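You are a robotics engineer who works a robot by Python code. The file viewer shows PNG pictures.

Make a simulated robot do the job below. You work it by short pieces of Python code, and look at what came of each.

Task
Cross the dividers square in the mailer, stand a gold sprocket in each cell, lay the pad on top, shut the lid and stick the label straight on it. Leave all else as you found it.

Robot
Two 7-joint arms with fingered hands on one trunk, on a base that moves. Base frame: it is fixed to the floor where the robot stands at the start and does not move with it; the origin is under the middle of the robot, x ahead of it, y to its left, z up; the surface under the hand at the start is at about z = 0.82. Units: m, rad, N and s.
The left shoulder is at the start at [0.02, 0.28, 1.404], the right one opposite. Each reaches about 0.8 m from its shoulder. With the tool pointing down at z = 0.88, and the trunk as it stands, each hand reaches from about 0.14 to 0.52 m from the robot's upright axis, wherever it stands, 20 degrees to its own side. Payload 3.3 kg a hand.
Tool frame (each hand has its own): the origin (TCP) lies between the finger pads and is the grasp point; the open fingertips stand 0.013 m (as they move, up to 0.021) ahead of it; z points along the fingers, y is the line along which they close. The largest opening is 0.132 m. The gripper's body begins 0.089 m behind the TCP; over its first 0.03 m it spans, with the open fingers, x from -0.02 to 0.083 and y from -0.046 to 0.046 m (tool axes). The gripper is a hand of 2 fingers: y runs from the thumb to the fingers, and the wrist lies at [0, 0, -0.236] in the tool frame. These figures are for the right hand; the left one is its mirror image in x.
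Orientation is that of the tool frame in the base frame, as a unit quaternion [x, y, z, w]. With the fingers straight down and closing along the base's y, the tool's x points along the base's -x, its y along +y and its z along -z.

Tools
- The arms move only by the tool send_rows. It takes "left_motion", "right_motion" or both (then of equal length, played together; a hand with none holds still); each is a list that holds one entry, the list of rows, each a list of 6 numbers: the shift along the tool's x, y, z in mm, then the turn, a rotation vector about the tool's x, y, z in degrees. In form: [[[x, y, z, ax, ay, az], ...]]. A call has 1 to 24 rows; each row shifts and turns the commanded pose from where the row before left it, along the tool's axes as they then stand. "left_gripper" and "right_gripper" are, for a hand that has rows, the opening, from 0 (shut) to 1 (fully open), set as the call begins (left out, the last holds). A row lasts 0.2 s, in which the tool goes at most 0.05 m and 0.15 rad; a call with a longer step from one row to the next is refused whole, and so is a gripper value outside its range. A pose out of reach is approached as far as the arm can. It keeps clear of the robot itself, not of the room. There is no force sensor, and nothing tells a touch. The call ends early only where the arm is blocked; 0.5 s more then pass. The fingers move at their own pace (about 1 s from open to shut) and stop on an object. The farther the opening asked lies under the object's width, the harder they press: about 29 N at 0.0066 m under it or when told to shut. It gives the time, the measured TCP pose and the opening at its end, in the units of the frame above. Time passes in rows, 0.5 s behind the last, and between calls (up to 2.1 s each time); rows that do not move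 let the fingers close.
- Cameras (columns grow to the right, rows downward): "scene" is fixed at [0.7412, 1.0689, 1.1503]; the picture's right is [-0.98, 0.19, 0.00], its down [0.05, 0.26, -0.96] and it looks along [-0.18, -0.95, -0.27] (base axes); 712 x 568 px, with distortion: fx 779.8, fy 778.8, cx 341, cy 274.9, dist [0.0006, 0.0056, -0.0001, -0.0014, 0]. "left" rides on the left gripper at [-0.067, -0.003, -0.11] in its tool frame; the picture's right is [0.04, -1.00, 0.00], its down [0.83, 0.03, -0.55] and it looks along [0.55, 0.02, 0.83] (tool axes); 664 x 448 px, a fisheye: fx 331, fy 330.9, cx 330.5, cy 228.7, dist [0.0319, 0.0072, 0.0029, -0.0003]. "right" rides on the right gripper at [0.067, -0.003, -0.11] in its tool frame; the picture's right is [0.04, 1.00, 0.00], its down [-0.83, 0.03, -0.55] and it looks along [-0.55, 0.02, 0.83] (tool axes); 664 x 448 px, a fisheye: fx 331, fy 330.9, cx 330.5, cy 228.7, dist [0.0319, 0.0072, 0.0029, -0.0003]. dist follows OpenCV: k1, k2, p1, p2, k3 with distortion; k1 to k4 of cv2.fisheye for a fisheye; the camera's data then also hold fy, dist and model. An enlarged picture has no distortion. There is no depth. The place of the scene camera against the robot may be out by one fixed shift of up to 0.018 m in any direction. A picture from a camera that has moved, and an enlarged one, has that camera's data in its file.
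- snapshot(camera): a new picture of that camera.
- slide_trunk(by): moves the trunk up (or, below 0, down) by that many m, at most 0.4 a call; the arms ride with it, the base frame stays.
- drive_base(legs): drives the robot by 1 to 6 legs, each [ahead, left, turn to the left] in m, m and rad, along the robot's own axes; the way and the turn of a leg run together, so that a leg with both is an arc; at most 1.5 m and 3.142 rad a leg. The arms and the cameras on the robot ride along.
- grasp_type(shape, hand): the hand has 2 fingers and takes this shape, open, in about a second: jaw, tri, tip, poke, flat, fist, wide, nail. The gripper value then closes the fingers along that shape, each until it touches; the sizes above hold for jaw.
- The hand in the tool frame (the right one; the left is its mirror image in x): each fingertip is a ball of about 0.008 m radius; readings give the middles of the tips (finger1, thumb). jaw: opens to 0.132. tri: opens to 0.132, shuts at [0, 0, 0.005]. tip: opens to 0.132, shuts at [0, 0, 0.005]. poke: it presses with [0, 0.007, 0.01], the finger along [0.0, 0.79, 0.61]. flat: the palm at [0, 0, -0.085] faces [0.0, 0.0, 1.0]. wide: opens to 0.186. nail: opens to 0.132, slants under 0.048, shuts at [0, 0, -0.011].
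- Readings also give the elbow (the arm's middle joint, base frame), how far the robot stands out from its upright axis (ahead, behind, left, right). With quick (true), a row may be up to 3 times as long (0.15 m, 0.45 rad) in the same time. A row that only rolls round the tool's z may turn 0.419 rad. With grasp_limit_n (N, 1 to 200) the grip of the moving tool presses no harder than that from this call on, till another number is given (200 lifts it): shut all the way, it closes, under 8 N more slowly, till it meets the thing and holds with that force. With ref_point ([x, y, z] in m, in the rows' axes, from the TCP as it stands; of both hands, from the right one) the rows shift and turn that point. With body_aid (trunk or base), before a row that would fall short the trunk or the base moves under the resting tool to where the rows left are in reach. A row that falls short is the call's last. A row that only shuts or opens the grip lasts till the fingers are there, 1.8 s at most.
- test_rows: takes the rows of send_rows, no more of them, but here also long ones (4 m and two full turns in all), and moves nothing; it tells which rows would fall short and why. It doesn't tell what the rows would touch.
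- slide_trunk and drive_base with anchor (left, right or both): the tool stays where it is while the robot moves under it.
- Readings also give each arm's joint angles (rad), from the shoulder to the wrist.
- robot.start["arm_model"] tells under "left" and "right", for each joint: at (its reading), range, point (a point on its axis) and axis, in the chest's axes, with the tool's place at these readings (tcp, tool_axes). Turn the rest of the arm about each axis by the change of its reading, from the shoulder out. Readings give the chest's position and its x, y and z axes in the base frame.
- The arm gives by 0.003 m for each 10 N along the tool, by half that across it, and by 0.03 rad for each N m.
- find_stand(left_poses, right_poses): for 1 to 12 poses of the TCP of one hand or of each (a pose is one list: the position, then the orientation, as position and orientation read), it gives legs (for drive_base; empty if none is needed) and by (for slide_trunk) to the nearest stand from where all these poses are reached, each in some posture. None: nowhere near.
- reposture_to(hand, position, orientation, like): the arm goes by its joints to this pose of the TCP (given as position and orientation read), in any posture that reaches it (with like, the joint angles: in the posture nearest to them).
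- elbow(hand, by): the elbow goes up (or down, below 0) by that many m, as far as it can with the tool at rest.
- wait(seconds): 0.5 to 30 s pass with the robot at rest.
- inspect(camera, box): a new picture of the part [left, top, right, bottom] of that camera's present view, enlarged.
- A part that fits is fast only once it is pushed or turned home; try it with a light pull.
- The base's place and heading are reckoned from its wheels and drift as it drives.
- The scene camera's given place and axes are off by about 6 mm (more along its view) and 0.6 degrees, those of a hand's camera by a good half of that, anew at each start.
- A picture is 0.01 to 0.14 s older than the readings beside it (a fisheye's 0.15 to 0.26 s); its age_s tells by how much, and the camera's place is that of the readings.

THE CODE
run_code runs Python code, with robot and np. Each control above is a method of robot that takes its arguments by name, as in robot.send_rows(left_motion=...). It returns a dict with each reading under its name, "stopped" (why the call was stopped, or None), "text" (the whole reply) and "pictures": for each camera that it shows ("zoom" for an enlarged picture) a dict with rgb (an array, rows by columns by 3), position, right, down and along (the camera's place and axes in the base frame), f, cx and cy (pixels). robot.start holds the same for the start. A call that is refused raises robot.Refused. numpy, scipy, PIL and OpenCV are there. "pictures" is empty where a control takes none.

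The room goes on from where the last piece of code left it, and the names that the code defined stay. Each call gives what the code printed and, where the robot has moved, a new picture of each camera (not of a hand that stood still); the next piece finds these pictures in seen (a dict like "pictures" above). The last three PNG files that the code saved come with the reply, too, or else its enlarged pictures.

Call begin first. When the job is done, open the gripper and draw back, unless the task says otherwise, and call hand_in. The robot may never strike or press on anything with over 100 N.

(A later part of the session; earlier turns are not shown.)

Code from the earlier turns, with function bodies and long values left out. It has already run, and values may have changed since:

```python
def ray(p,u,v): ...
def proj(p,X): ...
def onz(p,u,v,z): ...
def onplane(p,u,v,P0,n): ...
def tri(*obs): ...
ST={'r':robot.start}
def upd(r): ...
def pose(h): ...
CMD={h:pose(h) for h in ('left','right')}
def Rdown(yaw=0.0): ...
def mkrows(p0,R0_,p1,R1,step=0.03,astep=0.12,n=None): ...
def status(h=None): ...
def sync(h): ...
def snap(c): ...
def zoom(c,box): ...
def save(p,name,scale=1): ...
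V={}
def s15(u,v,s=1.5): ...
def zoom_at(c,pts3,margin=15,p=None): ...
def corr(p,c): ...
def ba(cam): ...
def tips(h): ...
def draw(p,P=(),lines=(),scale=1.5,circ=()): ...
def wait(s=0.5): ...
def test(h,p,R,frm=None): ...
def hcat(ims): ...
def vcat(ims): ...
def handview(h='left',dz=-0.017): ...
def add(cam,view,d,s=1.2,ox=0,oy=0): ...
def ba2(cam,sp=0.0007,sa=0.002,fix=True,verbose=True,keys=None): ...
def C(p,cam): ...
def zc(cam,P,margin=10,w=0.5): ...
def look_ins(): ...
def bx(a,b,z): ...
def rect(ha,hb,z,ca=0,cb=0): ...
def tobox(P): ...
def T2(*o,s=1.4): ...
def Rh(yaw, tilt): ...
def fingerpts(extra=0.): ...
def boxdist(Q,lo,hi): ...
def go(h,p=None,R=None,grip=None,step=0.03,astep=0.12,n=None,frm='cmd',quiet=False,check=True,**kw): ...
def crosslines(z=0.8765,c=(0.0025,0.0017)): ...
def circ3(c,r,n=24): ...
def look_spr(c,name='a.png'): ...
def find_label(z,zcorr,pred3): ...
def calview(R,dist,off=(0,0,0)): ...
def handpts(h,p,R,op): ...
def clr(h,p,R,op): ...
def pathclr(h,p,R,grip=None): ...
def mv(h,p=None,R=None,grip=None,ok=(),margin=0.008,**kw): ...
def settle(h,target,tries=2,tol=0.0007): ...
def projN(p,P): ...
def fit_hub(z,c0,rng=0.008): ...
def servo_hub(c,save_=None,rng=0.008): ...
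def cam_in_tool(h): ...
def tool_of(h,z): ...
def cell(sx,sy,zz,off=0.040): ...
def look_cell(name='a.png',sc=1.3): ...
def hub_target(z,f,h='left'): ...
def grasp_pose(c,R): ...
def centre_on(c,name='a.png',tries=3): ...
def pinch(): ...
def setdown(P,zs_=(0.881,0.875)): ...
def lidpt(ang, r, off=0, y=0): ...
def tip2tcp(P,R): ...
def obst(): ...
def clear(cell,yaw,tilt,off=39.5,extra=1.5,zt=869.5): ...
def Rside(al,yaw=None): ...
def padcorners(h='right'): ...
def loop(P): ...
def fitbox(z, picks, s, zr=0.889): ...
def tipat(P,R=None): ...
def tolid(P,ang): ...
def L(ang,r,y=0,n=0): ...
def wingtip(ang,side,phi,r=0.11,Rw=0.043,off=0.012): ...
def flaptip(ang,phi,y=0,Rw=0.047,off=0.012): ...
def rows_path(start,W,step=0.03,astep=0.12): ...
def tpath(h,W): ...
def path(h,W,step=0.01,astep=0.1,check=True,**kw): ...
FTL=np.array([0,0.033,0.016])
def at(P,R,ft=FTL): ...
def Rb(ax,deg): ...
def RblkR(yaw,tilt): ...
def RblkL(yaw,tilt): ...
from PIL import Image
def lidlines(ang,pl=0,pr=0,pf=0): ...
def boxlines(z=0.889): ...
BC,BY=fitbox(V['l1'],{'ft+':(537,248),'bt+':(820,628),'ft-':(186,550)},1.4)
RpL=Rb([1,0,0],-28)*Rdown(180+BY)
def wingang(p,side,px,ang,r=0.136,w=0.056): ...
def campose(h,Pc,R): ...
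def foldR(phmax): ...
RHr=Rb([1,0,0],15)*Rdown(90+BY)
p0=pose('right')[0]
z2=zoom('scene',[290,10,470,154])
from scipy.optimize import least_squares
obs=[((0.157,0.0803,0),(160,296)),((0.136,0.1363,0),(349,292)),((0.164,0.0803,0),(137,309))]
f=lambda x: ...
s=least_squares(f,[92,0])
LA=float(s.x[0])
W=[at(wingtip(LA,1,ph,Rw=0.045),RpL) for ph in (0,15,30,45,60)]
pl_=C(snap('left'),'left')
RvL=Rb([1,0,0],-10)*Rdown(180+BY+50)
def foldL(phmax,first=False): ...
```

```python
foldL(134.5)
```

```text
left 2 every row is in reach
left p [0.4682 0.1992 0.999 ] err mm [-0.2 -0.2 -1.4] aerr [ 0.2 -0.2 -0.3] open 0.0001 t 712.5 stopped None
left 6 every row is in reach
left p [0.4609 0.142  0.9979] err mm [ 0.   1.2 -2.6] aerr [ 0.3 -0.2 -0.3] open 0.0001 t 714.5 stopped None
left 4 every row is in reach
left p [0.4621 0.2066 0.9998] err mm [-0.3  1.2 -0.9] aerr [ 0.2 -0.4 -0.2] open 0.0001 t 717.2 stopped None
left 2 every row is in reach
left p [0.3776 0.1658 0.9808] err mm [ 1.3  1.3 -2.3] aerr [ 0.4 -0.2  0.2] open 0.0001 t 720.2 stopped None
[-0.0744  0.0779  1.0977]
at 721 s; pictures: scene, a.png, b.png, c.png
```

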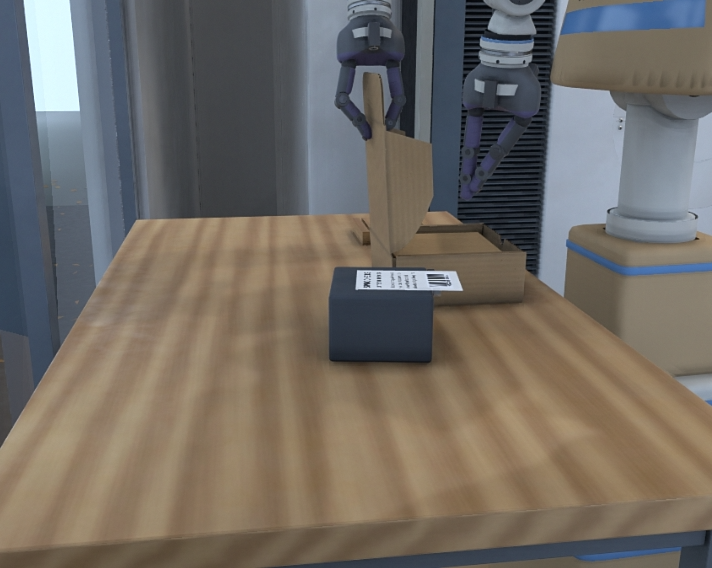

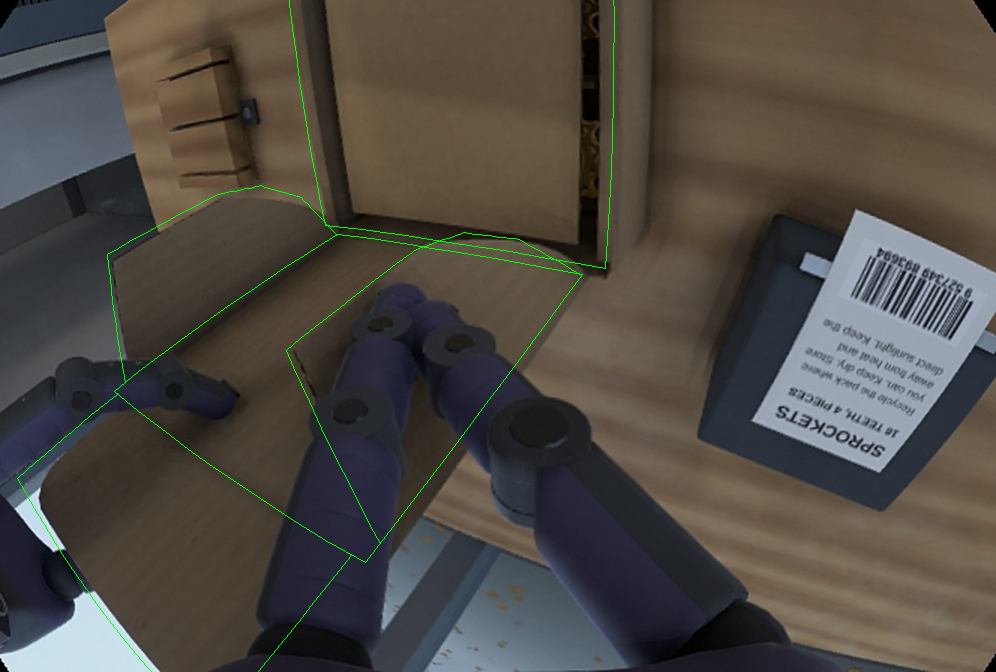

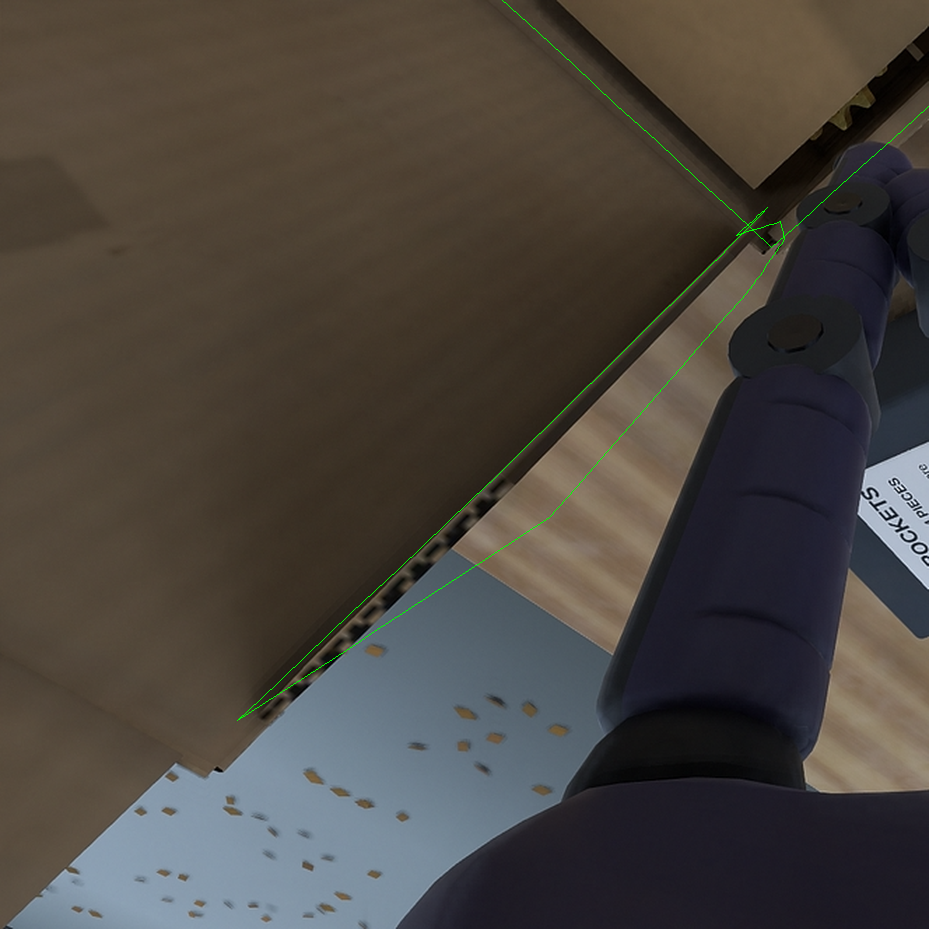

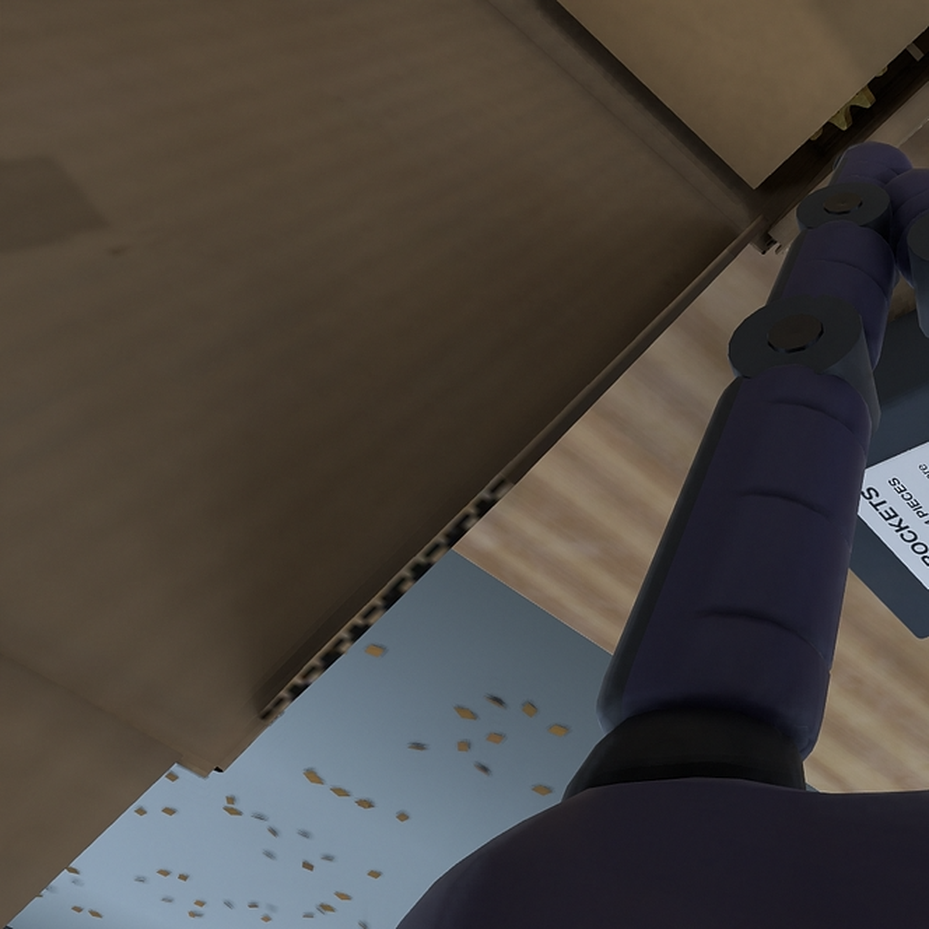

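```python
go('right',CMD['right'][0]+[0,0,0.0055],n=2,quiet=True)
upd(robot.send_rows(right_motion=[[[0,0,0,0,0,0]]],right_gripper=0.4))
go('right',L(92.6,0.27,-0.02,-0.0015),RHr,step=0.02)
go('right',bx(0.08,-0.10,1.175),RHr,step=0.03)
upd(robot.grasp_type(shape='flat',hand='right'))
# flat-hand model and lid plates
def flatpts():
    out=[]
    for ch in ([((0,.034,.016),.008),((0,.034,-.012),.011),((0,.034,-.042),.013),((0,.032,-.088),.013)],
               [((0,.024,.001),.008),((0,.006,-.019),.011),((0,-.015,-.041),.013),((0,-.032,-.088),.013)]):
        for (a,ra),(b,rb) in zip(ch[:-1],ch[1:]):
            for t in np.linspace(0,1,5): out.append(np.r_[np.array(a)*(1-t)+np.array(b)*t, ra*(1-t)+rb*t])
    for y in np.linspace(-.025,.025,3):
        for z in (-.107,-.125): out.append(np.array([0,y,z,.023]))
    for z in (-.15,-.18,-.21,-.236): out.append(np.array([0,0,z,.04]))
    return np.array(out)
FP=flatpts()
def handpts(h,p,R):
    sg=1 if h=='right' else -1
    Q=np.vstack([FP,[sg*0.067,-0.003,-0.115,0.02],[sg*0.04,0,-0.125,0.012]]); return p+R.apply(Q[:,:3]),Q[:,3]
def plates(ang,pl,pr,pf):
    D={}
    D['lid']=np.array([L(ang,r,y,n) for r in np.arange(0,0.1641,0.004) for y in np.arange(-0.08,0.0801,0.004) for n in (0,-0.003)])
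    for nm,side,ph in (('wl',1,pl),('wr',-1,pr)):
        f=np.radians(ph); wmax=lambda r: np.interp(r,[0.001,0.02,0.045,0.071,0.136,0.157],[0,0.03,0.049,0.056,0.056,0])
        D[nm]=np.array([L(ang,r,side*(0.0803+w*np.cos(f)+t*np.sin(f)),w*np.sin(f)-t*np.cos(f)) for r in np.arange(0.001,0.157,0.004) for w in np.linspace(0,wmax(r),14) for t in (0,0.003)])
    f=np.radians(pf)
    D['flap']=np.array([L(ang,0.164+w*np.cos(f)+t*np.sin(f),y,w*np.sin(f)-t*np.cos(f)) for w in np.arange(0,0.0601,0.004) for y in np.linspace(-0.0755,0.0755,38) for t in (0,0.003)])
    return D
from scipy.spatial import cKDTree
def clr(h,p,R,D,skip=0):
    P,r=handpts(h,p,R); P=P[skip:]; r=r[skip:]
    return {k:round(1000*float((cKDTree(v).query(P)[0]-r).min()),1) for k,v in D.items()}
RBL=RblkL(20,62); RF=Rb([1,0,0],16)*Rdown(BY)
for rb,pf in ((0.135,0),(0.135,55),(0.098,55),(0.098,112)):
    D=plates(90,90,88,pf); a=at(L(90,rb,-0.005,0.009),RBL); b=at(flaptip(90,pf,-0.025),RF)
    Pa,ra=handpts('left',*a); Pb,rb_=handpts('right',*b)
    print(rb,pf,clr('left',*a,D),clr('right',*b,D),round(1000*(np.linalg.norm(Pa[:,None]-Pb[None],axis=2)-ra[:,None]-rb_[None]).min()))
tpath('left',[at(L(90,0.15,0.02,0.09),RBL),at(L(90,0.135,-0.005,0.009),RBL),at(L(90,0.098,-0.005,0.009),RBL)])
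tpath('right',[at(L(93,0.26,-0.06,-0.035),RF),at(flaptip(93,0,-0.025,off=0.03),RF)]+[at(flaptip(90,pf,-0.025),RF) for pf in (0,30,60,90,112)])
```

```text
right p [0.4997 0.0237 1.1598] err mm [0.2 0.8 0.3] aerr [ 0.1 -0.3  0.1] open 0.0527 t 725.6 stopped None
right p [ 0.4708 -0.0568  1.1754] err mm [ 0.9 -1.7  0.4] aerr [ 0.  -0.3  0. ] open 0.0527 t 726.7 stopped None
0.135 0 {'lid': 1.6, 'wl': 16.5, 'wr': 66.7, 'flap': 19.7} {'lid': 40.1, 'wl': 112.1, 'wr': 73.9, 'flap': -0.4} 62
0.135 55 {'lid': 1.6, 'wl': 16.5, 'wr': 66.7, 'flap': 11.8} {'lid': 40.7, 'wl': 108.8, 'wr': 67.3, 'flap': 1.4} 37
0.098 55 {'lid': 1.7, 'wl': -4.6, 'wr': 66.7, 'flap': 37.9} {'lid': 40.7, 'wl': 108.8, 'wr': 67.3, 'flap': 1.4} 67
0.098 112 {'lid': 1.7, 'wl': -4.6, 'wr': 66.7, 'flap': -7.1} {'lid': 39.1, 'wl': 97.8, 'wr': 35.8, 'flap': 1.5} 28
left 4 left hand would fall short: row 2, 3, 4 (row 2: the arm would meet the robot's body; short by 0.041 m and 0.733 rad; another posture of the arm reaches the last pose; with body_aid the robot looks for a place from which the rows are in reach)
right 8 every row is in reach
at 728 s; pictures: scene, right
```

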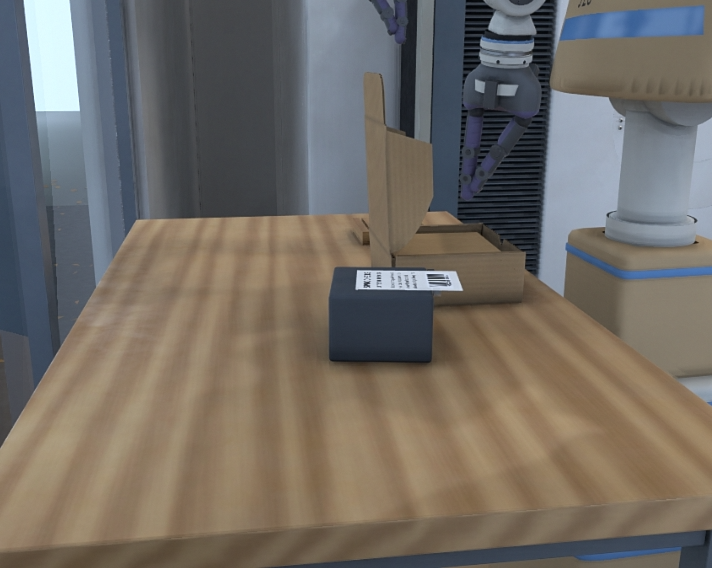

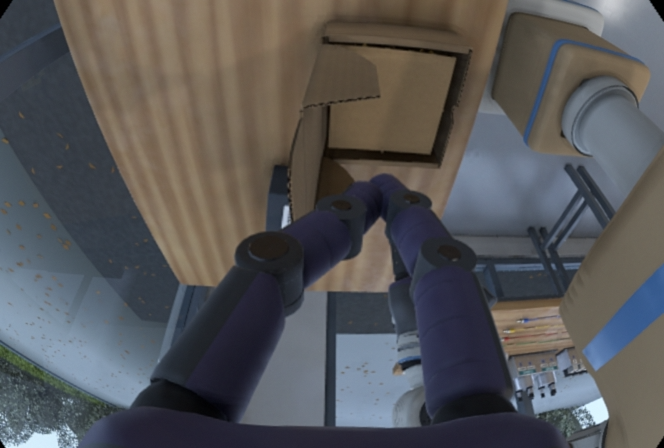

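```python
print(ST['r']['right_fingertips'],ST['r']['left_fingertips'])
pre=[at(bx(-0.03,0.13,1.02),Rh(180+BY-15,20))]
for yaw,tilt,yb in ((20,55,-0.025),(20,62,-0.025),(12,55,-0.015),(28,55,-0.035),(28,62,-0.035)):
    R=RblkL(yaw,tilt)
    out=[]
    for rb,pf in ((0.135,55),(0.12,75),(0.11,80)):
        D=plates(90,90,88,pf); a=at(L(90,rb,yb,0.009),R); c=clr('left',*a,D); out.append((rb,pf,c['wl'],c['wr'],c['flap']))
    print(yaw,tilt,yb,out)
    a=at(L(90,0.125,yb,0.009),R); back=(a[0]-R.apply([0,0,0.07]),R)
    tpath('left',pre+[back,a])
```

```text
[[-0.0001, 0.0308, 0.0158], [0.0003, 0.0221, 0.0023]] [[0.0007, 0.0305, 0.0171], [0.0006, 0.0208, 0.0036]]
20 55 -0.025 [(0.135, 55, 35.7, 46.7, 1.6), (0.12, 75, 26.9, 46.7, -6.1), (0.11, 80, 21.5, 46.7, -3.7)]
left 4 left hand would fall short: row 3, 4 (row 3: joint 3, 4 at its end (1 is at the shoulder); short by 0.133 m and 0.559 rad; another posture of the arm reaches the last pose; with body_aid the robot looks for a place from which the rows are in reach)
20 62 -0.025 [(0.135, 55, 31.5, 46.7, 11.8), (0.12, 75, 21.9, 46.7, 4.6), (0.11, 80, 15.5, 46.7, 7.9)]
left 4 left hand would fall short: row 3, 4 (row 3: joint 3, 4 at its end (1 is at the shoulder); short by 0.13 m and 0.698 rad; another posture of the arm reaches the last pose; with body_aid the robot looks for a place from which the rows are in reach)
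12 55 -0.015 [(0.135, 55, 33.6, 56.6, 8.4), (0.12, 75, 25.8, 56.6, 0.9), (0.11, 80, 20.6, 56.6, 3.1)]
left 4 left hand would fall short: row 3, 4 (row 3: joint 4 at its end (1 is at the shoulder); short by 0.138 m and 0.593 rad; another posture of the arm reaches the last pose; with body_aid the robot looks for a place from which the rows are in reach)
28 55 -0.035 [(0.135, 55, 37.7, 36.8, -7.0), (0.12, 75, 28.2, 36.7, -11.5), (0.11, 80, 21.4, 36.7, -10.4)]
left 4 left hand would fall short: row 3 (row 3: joint 3, 4 at its end (1 is at the shoulder); short by 0.13 m and 0.576 rad; another posture of the arm reaches the last pose; with body_aid the robot looks for a place from which the rows are in reach)
28 62 -0.035 [(0.135, 55, 31.4, 36.8, 5.0), (0.12, 75, 20.8, 36.7, -3.2), (0.11, 80, 14.1, 36.7, -3.3)]
left 4 left hand would fall short: row 3, 4 (row 3: joint 3, 4 at its end (1 is at the shoulder); short by 0.132 m and 0.716 rad; another posture of the arm reaches the last pose; with body_aid the robot looks for a place from which the rows are in reach)
at 728 s; pictures: scene
```

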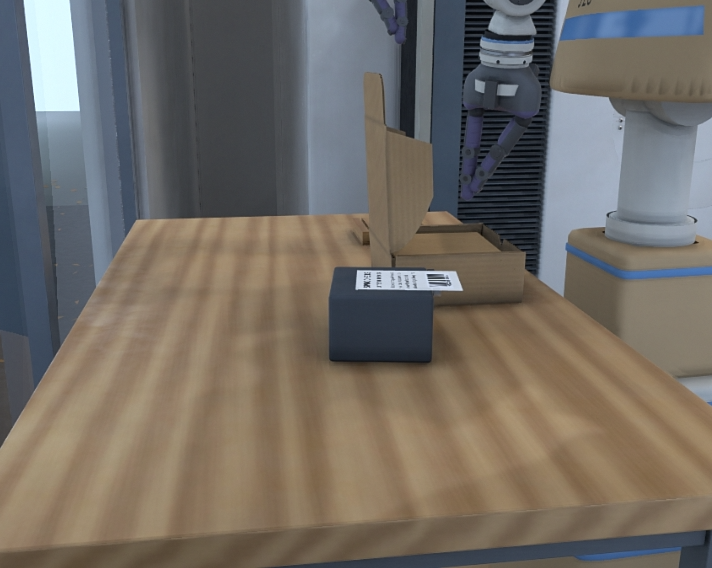

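```python
r=upd(robot.slide_trunk(by=0.14,anchor='both')); print(r['stopped'],r['chest_position'] if 'chest_position' in r else [k for k in r if 'chest' in k]); status()
pre=[at(bx(-0.03,0.13,1.02),Rh(180+BY-15,20))]
for yaw,tilt,yb in ((20,62,-0.025),(15,62,-0.018),(20,66,-0.025),(12,58,-0.015)):
    R=RblkL(yaw,tilt)
    a=at(L(90,0.125,yb,0.009),R); back=(a[0]-R.apply([0,0,0.065]),R)
    print(yaw,tilt,end=' '); tpath('left',pre+[back,a])
tpath('right',[at(L(93,0.26,-0.06,-0.035),RF),at(flaptip(93,0,-0.025,off=0.03),RF)]+[at(flaptip(90,pf,-0.025),RF) for pf in (0,30,60,90,112)])
```

```text
None ['chest position', 'chest axes']
left p [0.3774 0.1645 0.9799] err mm [ 1.1  0.  -3.2] aerr [ 0.4 -0.2  0.1] open 0.0001 t 730.4 stopped None
right p [ 0.471  -0.0573  1.1757] err mm [ 1.1 -2.2  0.7] aerr [-0.  -0.1  0.1] open 0.0 t 730.4 stopped None
20 62 left 4 left hand would fall short: row 4 (row 4: joint 3 at its end (1 is at the shoulder); short by 0.037 m and 0.0 rad; another posture of the arm reaches the last pose; with body_aid the robot looks for a place from which the rows are in reach)
15 62 left 4 every row is in reach
20 66 left 4 left hand would fall short: row 4 (row 4: the arm would meet the robot's body; short by 0.037 m and 0.0 rad; another posture of the arm reaches the last pose; with body_aid the robot looks for a place from which the rows are in reach)
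12 58 left 4 left hand would fall short: row 3, 4 (row 3: the arm would meet the robot's body; short by 0.055 m and 0.262 rad; another posture of the arm reaches the last pose; with body_aid the robot looks for a place from which the rows are in reach)
right 8 every row is in reach
at 730 s; pictures: scene
```

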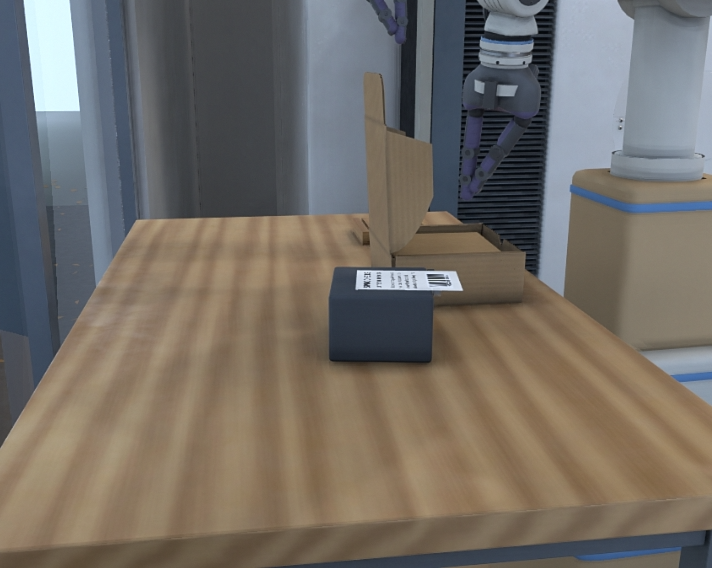

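```python
r=upd(robot.drive_base(legs=[[-0.07,0,0]],anchor='both')); print(r['stopped'],r['robot x, y, heading'],r['chest position']); status()
for yaw,tilt,yb in ((20,62,-0.025),(15,62,-0.018),(15,66,-0.018),(10,62,-0.01)):
    R=RblkL(yaw,tilt)
    a=at(L(90,0.125,yb,0.009),R); back=(a[0]-R.apply([0,0,0.075]),R)
    print(yaw,tilt,end=' '); tpath('left',pre+[back,a])
tpath('right',[at(L(93,0.26,-0.06,-0.035),RF),at(flaptip(93,0,-0.025,off=0.03),RF)]+[at(flaptip(90,pf,-0.025),RF) for pf in (0,30,60,90,112)])
```

```text
None [-0.0021, 0.0386, 0.002] [0.0061, 0.0394, 1.4439]
left p [0.3762 0.1636 0.9808] err mm [-0.1 -0.9 -2.3] aerr [ 0.4 -0.2  0.2] open 0.0001 t 732.6 stopped None
right p [ 0.4716 -0.0563  1.1749] err mm [ 1.7 -1.2 -0.1] aerr [ 0.2 -0.1  0.2] open 0.0 t 732.6 stopped None
20 62 left 4 every row is in reach
15 62 left 4 left hand would fall short: row 4 (row 4: joint 3 at its end (1 is at the shoulder); short by 0.057 m and 0.0 rad; another posture of the arm reaches the last pose; with body_aid the robot looks for a place from which the rows are in reach)
15 66 left 4 left hand would fall short: row 4 (row 4: joint 3 at its end (1 is at the shoulder); short by 0.07 m and 0.0 rad; another posture of the arm reaches the last pose; with body_aid the robot looks for a place from which the rows are in reach)
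10 62 left 4 every row is in reach
right 8 every row is in reach
at 733 s; pictures: scene
```

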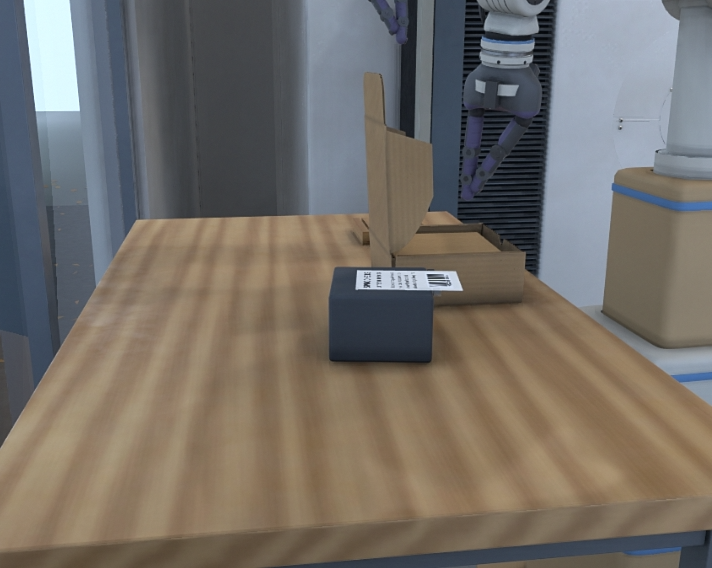

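```python
print([j['range'] for j in robot.start['arm_model']['left']['joints']] if 'joints' in robot.start['arm_model']['left'] else robot.start['arm_model']['left'])
print(ST['r']['left_joint angles'],ST['r']['left_elbow'])
RBL=RblkL(15,62)
a=at(L(90,0.13,-0.015,0.009),RBL); back=(a[0]-RBL.apply([0,0,0.085]),RBL)
path('left',pre+[at(bx(-0.035,0.06,1.04),RblkL(15,40))],step=0.025)
print(ST['r']['left_joint angles'],ST['r']['left_elbow'])
z=zc('left',[bx(a_,b,0.889) for a_ in (-0.06,0.1) for b in (-0.1,0.1)]); V['l1']=z
draw(z,lines=boxlines()+lidlines(93,90,88),scale=1.4).save('a.png')
tpath('left',[back,a])
```

```text
{'at': [0.23579, 0.159, 0.39148, 1.71514, 0.13107, -1.99386, 1.03358], 'range': [[-1.15192, 2.96706], [-0.40143, 2.56563], [-2.56563, 2.56563], [0.03491, 2.51327], [-1.46608, 1.46608], [-2.00713, 2.00713], [-3.00197, 3.00197]], 'point': [[0.0155, 0.2117, 0.0013], [0.0155, 0.2778, 0.0014], [0.036, 0.2917, -0.0823], [0.1086, 0.335, -0.27], [0.2853, 0.4102, -0.2139], [0.3406, 0.4431, -0.1844], [0.3409, 0.4433, -0.2394]], 'axis': [[0.0, -1.0, -0.0018], [0.9716, -0.0004, 0.2367], [-0.2338, -0.16, 0.959], [0.4053, -0.9126, -0.0535], [-0.3585, -0.2125, 0.909], [0.5117, -0.8592, 0.001], [-0.0064, -0.0026, 1.0]], 'slides': [False, False, False, False, False, False, False], 'tcp': [0.3421, 0.4438, -0.4207], 'tool_axes': [[-1.0, 0.0001, -0.0064], [0.0001, 1.0, 0.0026], [0.0064, 0.0026, -1.0]]}
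[1.318, 0.307, -1.868, 1.456, -1.019, -0.12, 1.92] [0.2919, 0.3794, 1.3633]
left 3 every row is in reach
left p [0.3699 0.1485 1.0496] err mm [ 1.7  1.  -2.7] aerr [ 0.3 -0.2  0.1] open 0.0001 t 736.6 stopped None
[1.421, 0.264, -2.128, 2.122, -0.976, -1.126, 1.358] [0.2996, 0.3697, 1.3849]
left 2 every row is in reach
at 737 s; pictures: scene, left, a.png
```

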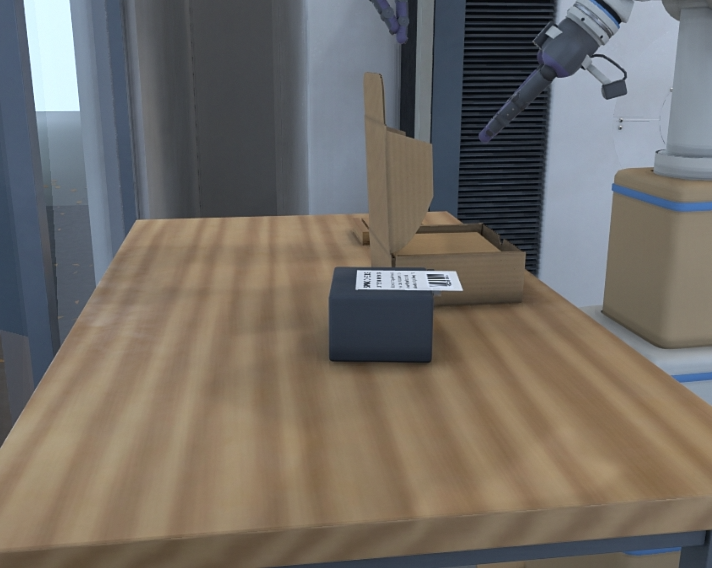

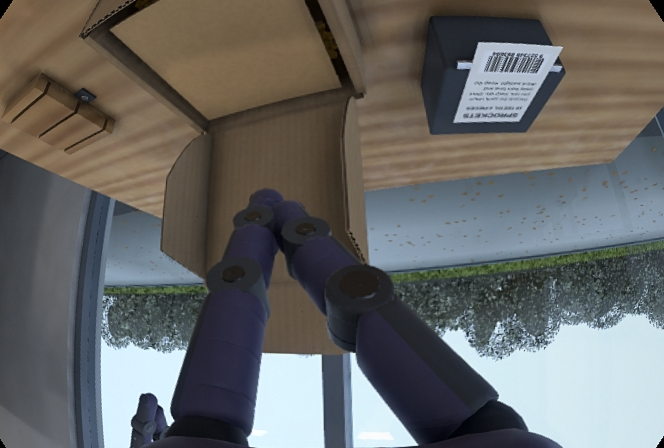

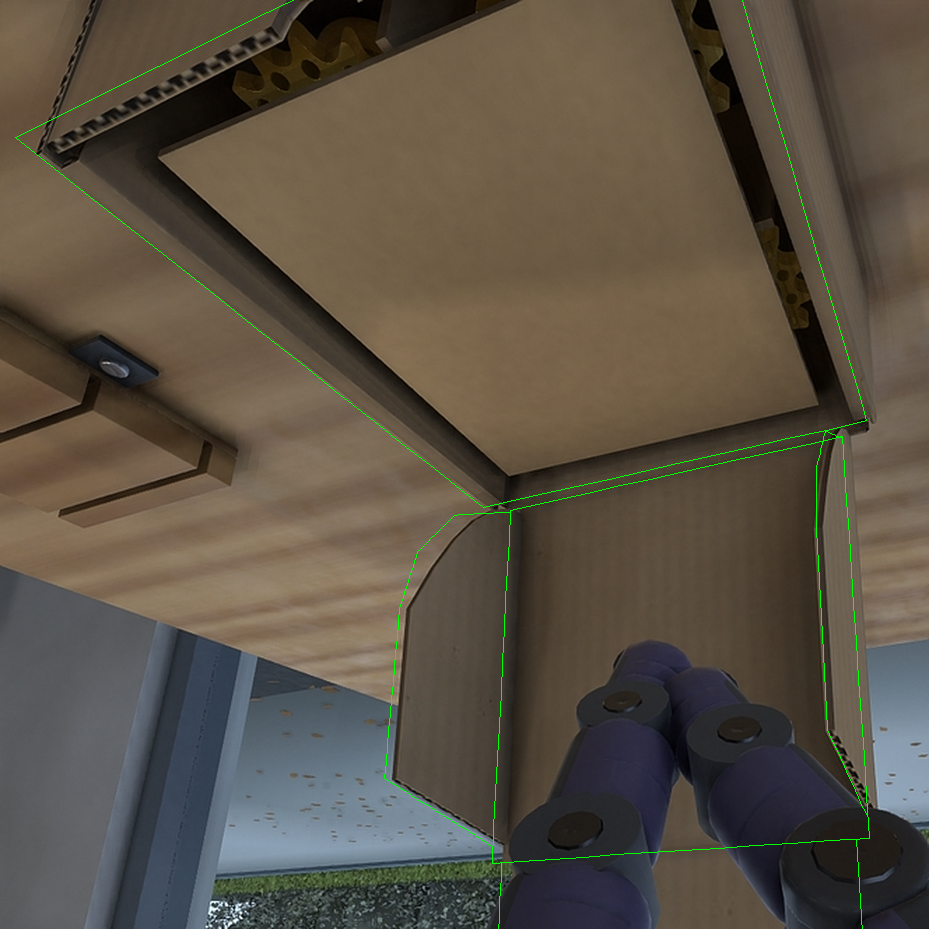

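```python
bc_,by_=fitbox(V['l1'],{'ft-':(39,150),'bt+':(869,423),'bt-':(488,509)},1.4)
print(BC,BY)
BC=BC+np.array([0.003,0,0])
FTL[:]=[0,0.032,0.016]
a=at(L(90,0.135,-0.015,0.009),RBL); back=(a[0]-RBL.apply([0,0,0.085]),RBL)
path('left',[back,a],step=0.018)
path('right',[at(L(93,0.28,-0.07,-0.035),RF),at(flaptip(93,0,-0.025,off=0.032),RF)],step=0.02)
wait(0.5)
print(ST['r']['left_joint angles'])
z2=zoom('scene',[300,20,520,196]); Image.fromarray(z2['rgb']).save('b.png')
```

```text
box [0.3998 0.0516] -4.2243364434070045 res mm [[-1.5, -0.6], [0.7, 0.6], [0.7, 0.0]]
[0.3975 0.0506 0.    ] -4.257652656843432
left 2 every row is in reach
left p [0.4761 0.064  1.0288] err mm [-1.3 -0.5 -3.7] aerr [ 0.4 -0.3 -0.3] open 0.0001 t 740.1 stopped None
right 3 every row is in reach
right p [ 0.5312 -0.0184  1.1043] err mm [ 2.5  0.9 -1.1] aerr [ 0.3 -0.2  0.5] open 0.0 t 745.4 stopped None
[1.297, 0.021, -2.499, 1.557, 0.295, -1.169, 0.494]
at 746 s; pictures: scene, right, left, b.png
```

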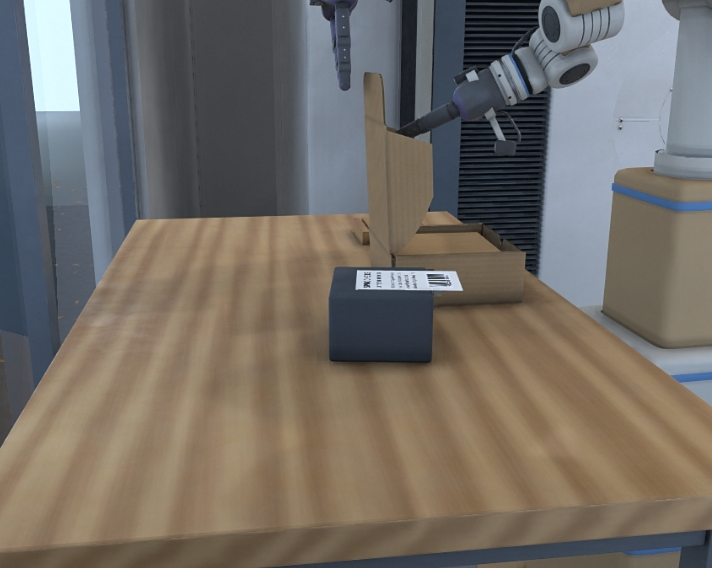

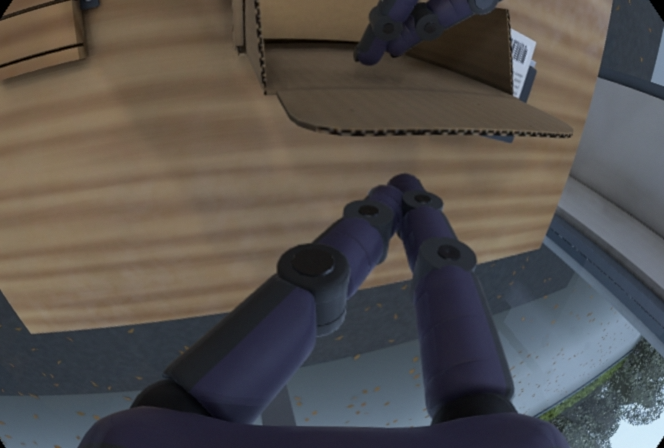

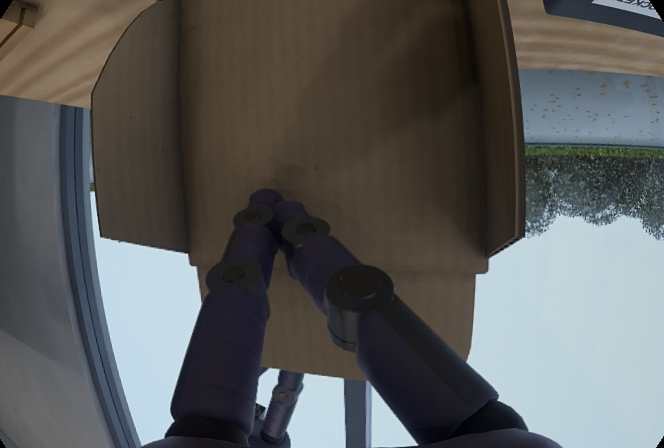

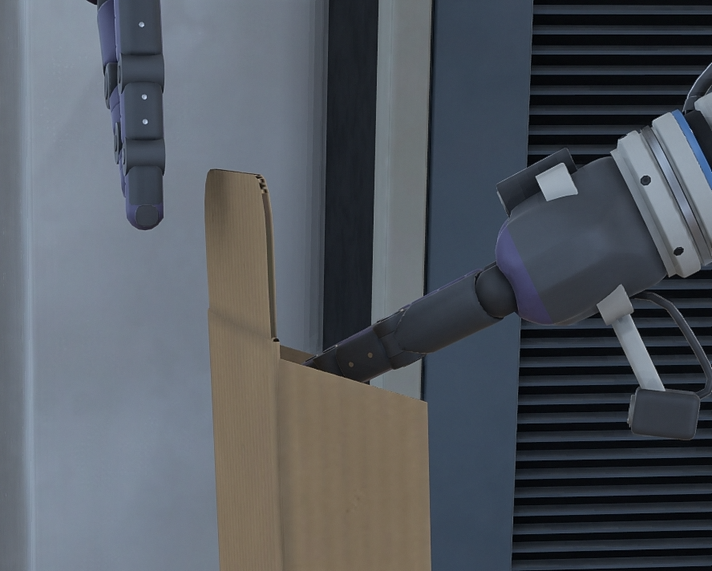

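```python
W=[at(flaptip(91,0,-0.025),RF)]+[at(flaptip(89.5,pf,-0.025),RF) for pf in (0,15,30,42,55)]
path('right',W,step=0.007)
wait(0.5)
z2=zoom('scene',[300,40,560,320]); Image.fromarray(z2['rgb']).save('b.png')
pr_=C(snap('right'),'right'); draw(pr_,lines=lidlines(89.5,90,88,55)+boxlines(),scale=1.5).save('a.png')
```

```text
right 6 every row is in reach
right p [ 0.4523 -0.0122  1.0979] err mm [-0.2  1.4  0.8] aerr [ 0.1 -0.5 -0.1] open 0.0 t 749.0 stopped None
at 749 s; pictures: scene, right, b.png, a.png
```

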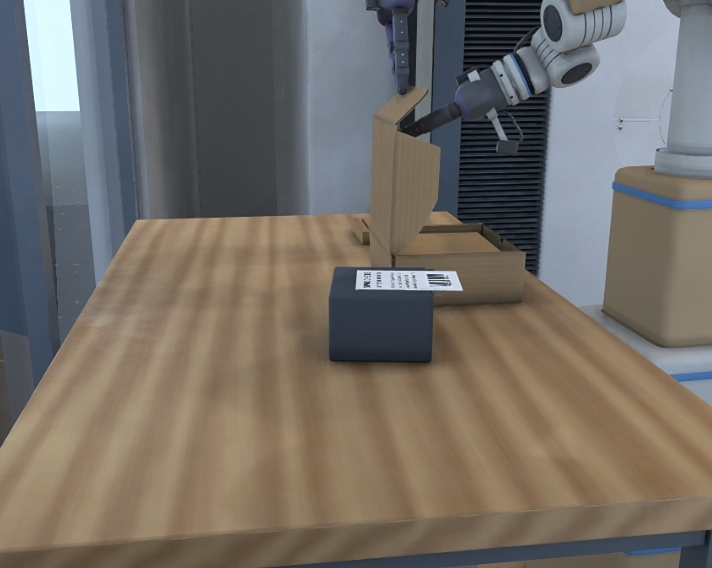

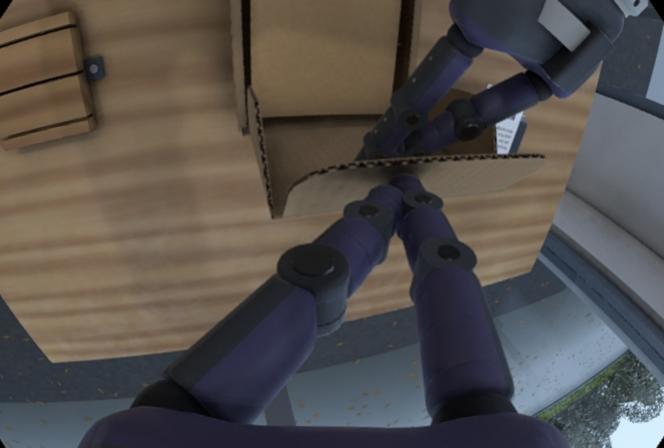

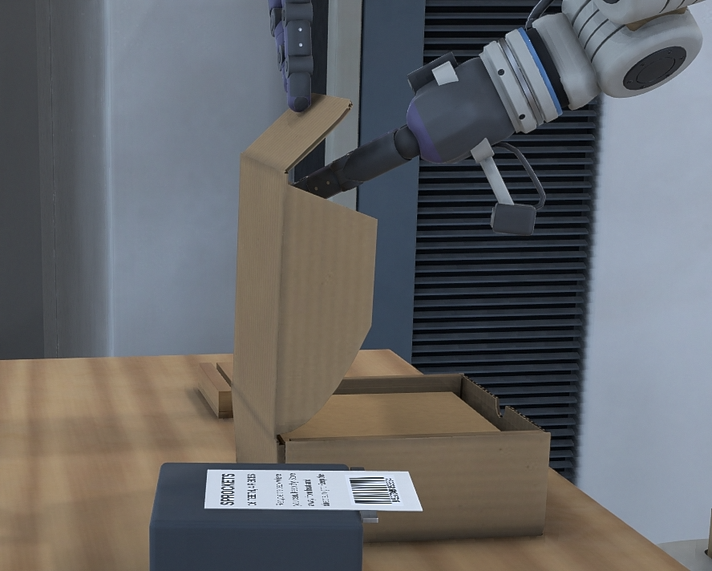

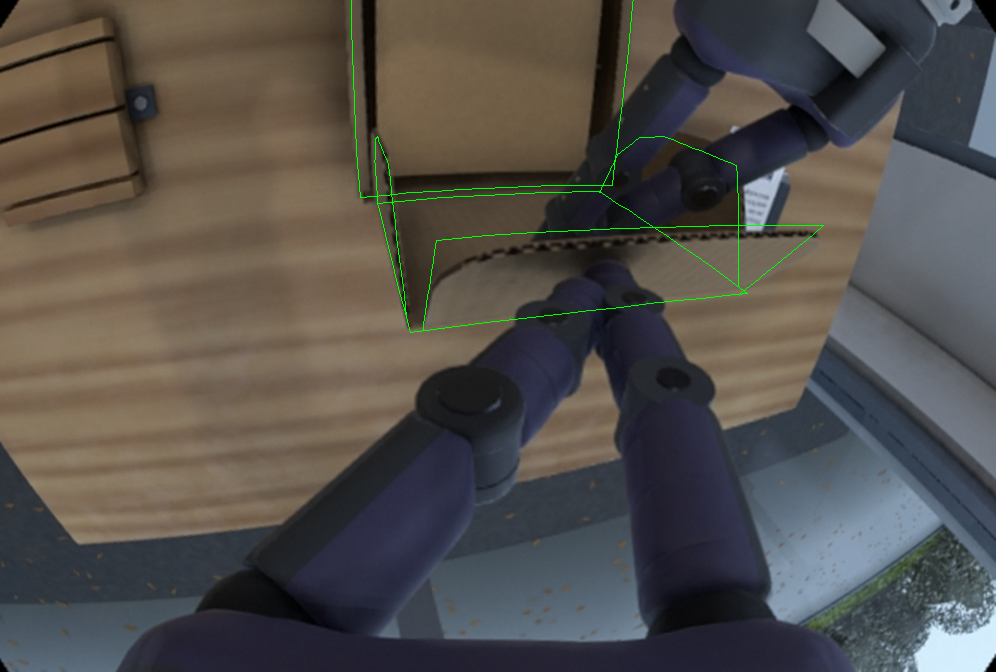

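```python
a=at(L(90,0.098,-0.022,0.009),RBL)
print(clr('left',*a,plates(90,90,88,92)))
path('left',[a],step=0.008)
W=[at(flaptip(89.5,pf,-0.025,Rw=0.045),RF) for pf in (68,80,92)]
path('right',W,step=0.007)
wait(0.5)
z2=zoom('scene',[300,40,560,320]); Image.fromarray(z2['rgb']).save('b.png')
pr_=C(snap('right'),'right'); draw(pr_,lines=lidlines(89.5,90,88,90)+boxlines(),scale=1.5).save('a.png')
```

```text
{'lid': 1.7, 'wl': 16.7, 'wr': 48.7, 'flap': 11.0}
left 1 every row is in reach
left p [0.4752 0.0578 0.9931] err mm [-1.7  0.3 -2.4] aerr [ 0.2 -0.1 -0.4] open 0.0001 t 750.8 stopped None
right 3 every row is in reach
right p [ 0.4366 -0.0131  1.0731] err mm [-2.4 -0.5  2.5] aerr [ 0.4 -0.3  0.4] open 0.0 t 752.4 stopped None
at 753 s; pictures: scene, right, left, b.png, a.png
```

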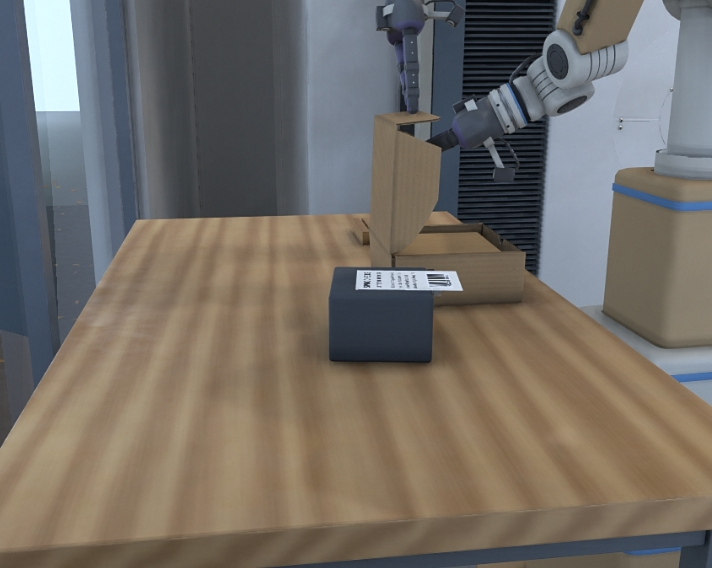

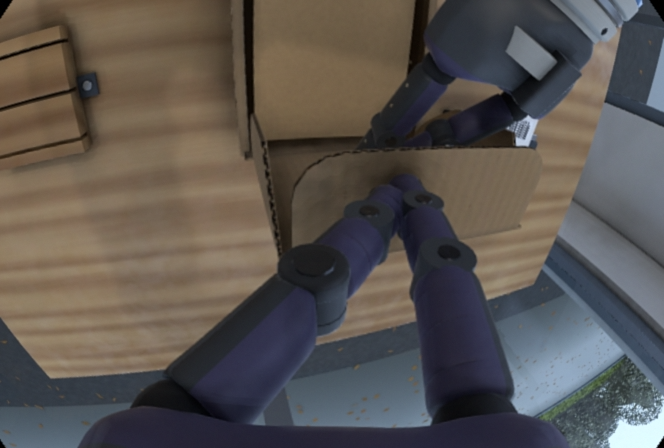

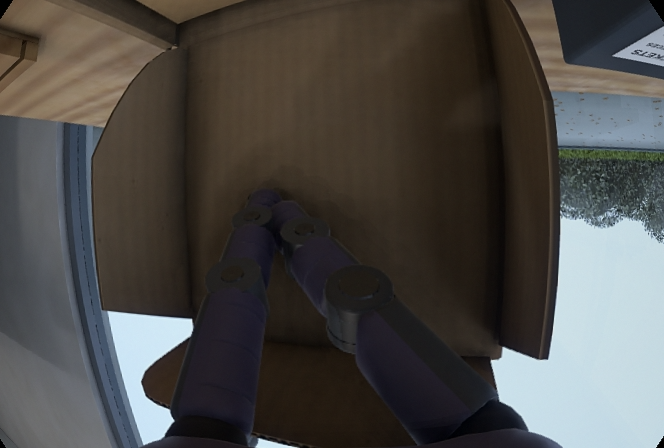

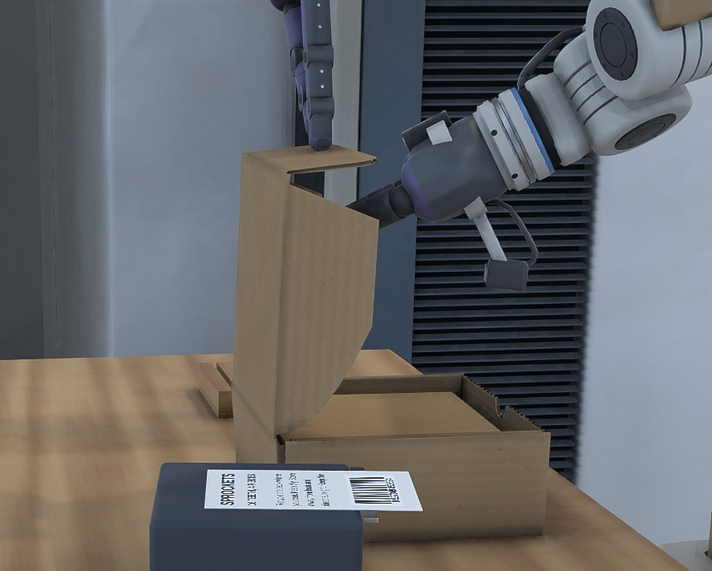

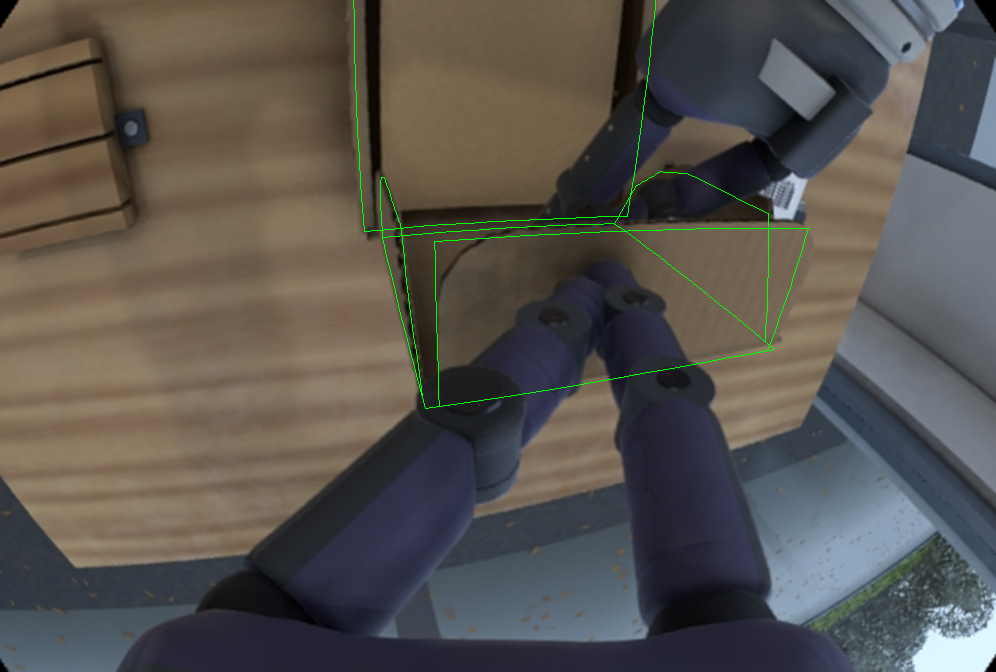

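```python
a=at(L(90,0.074,-0.025,0.009),RBL)
print(clr('left',*a,plates(90,90,88,114)))
path('left',[a],step=0.008)
W=[at(flaptip(89.5,pf,-0.025,Rw=0.045),RF) for pf in (100,108,115)]
path('right',W,step=0.006)
wait(0.5)
z2=zoom('scene',[340,80,480,192]); Image.fromarray(z2['rgb']).save('a.png')
W=[at(flaptip(89.5,pf,-0.025,Rw=0.045),RF) for pf in (100,85,70)]+[at(flaptip(90,55,-0.025,Rw=0.05,off=0.035),RF)]
path('right',W,step=0.01)
wait(1.0)
z2=zoom('scene',[340,80,480,192]); Image.fromarray(z2['rgb']).save('b.png')
```

```text
{'lid': 1.8, 'wl': 18.1, 'wr': 45.7, 'flap': 15.3}
left 1 every row is in reach
left p [0.474  0.0548 0.9695] err mm [-2.7  0.3 -2. ] aerr [ 0.4 -0.3 -0.3] open 0.0001 t 754.1 stopped None
right 3 every row is in reach
right p [ 0.4361 -0.0132  1.0548] err mm [-2.6 -0.6  2.8] aerr [ 0.4 -0.3  0.4] open 0.0 t 755.4 stopped None
right 4 every row is in reach
right p [ 0.4657 -0.0142  1.1171] err mm [ 0.7  0.4 -0.8] aerr [ 0.1 -0.3  0.4] open 0.0 t 758.9 stopped None
at 760 s; pictures: scene, right, left, a.png, b.png
```

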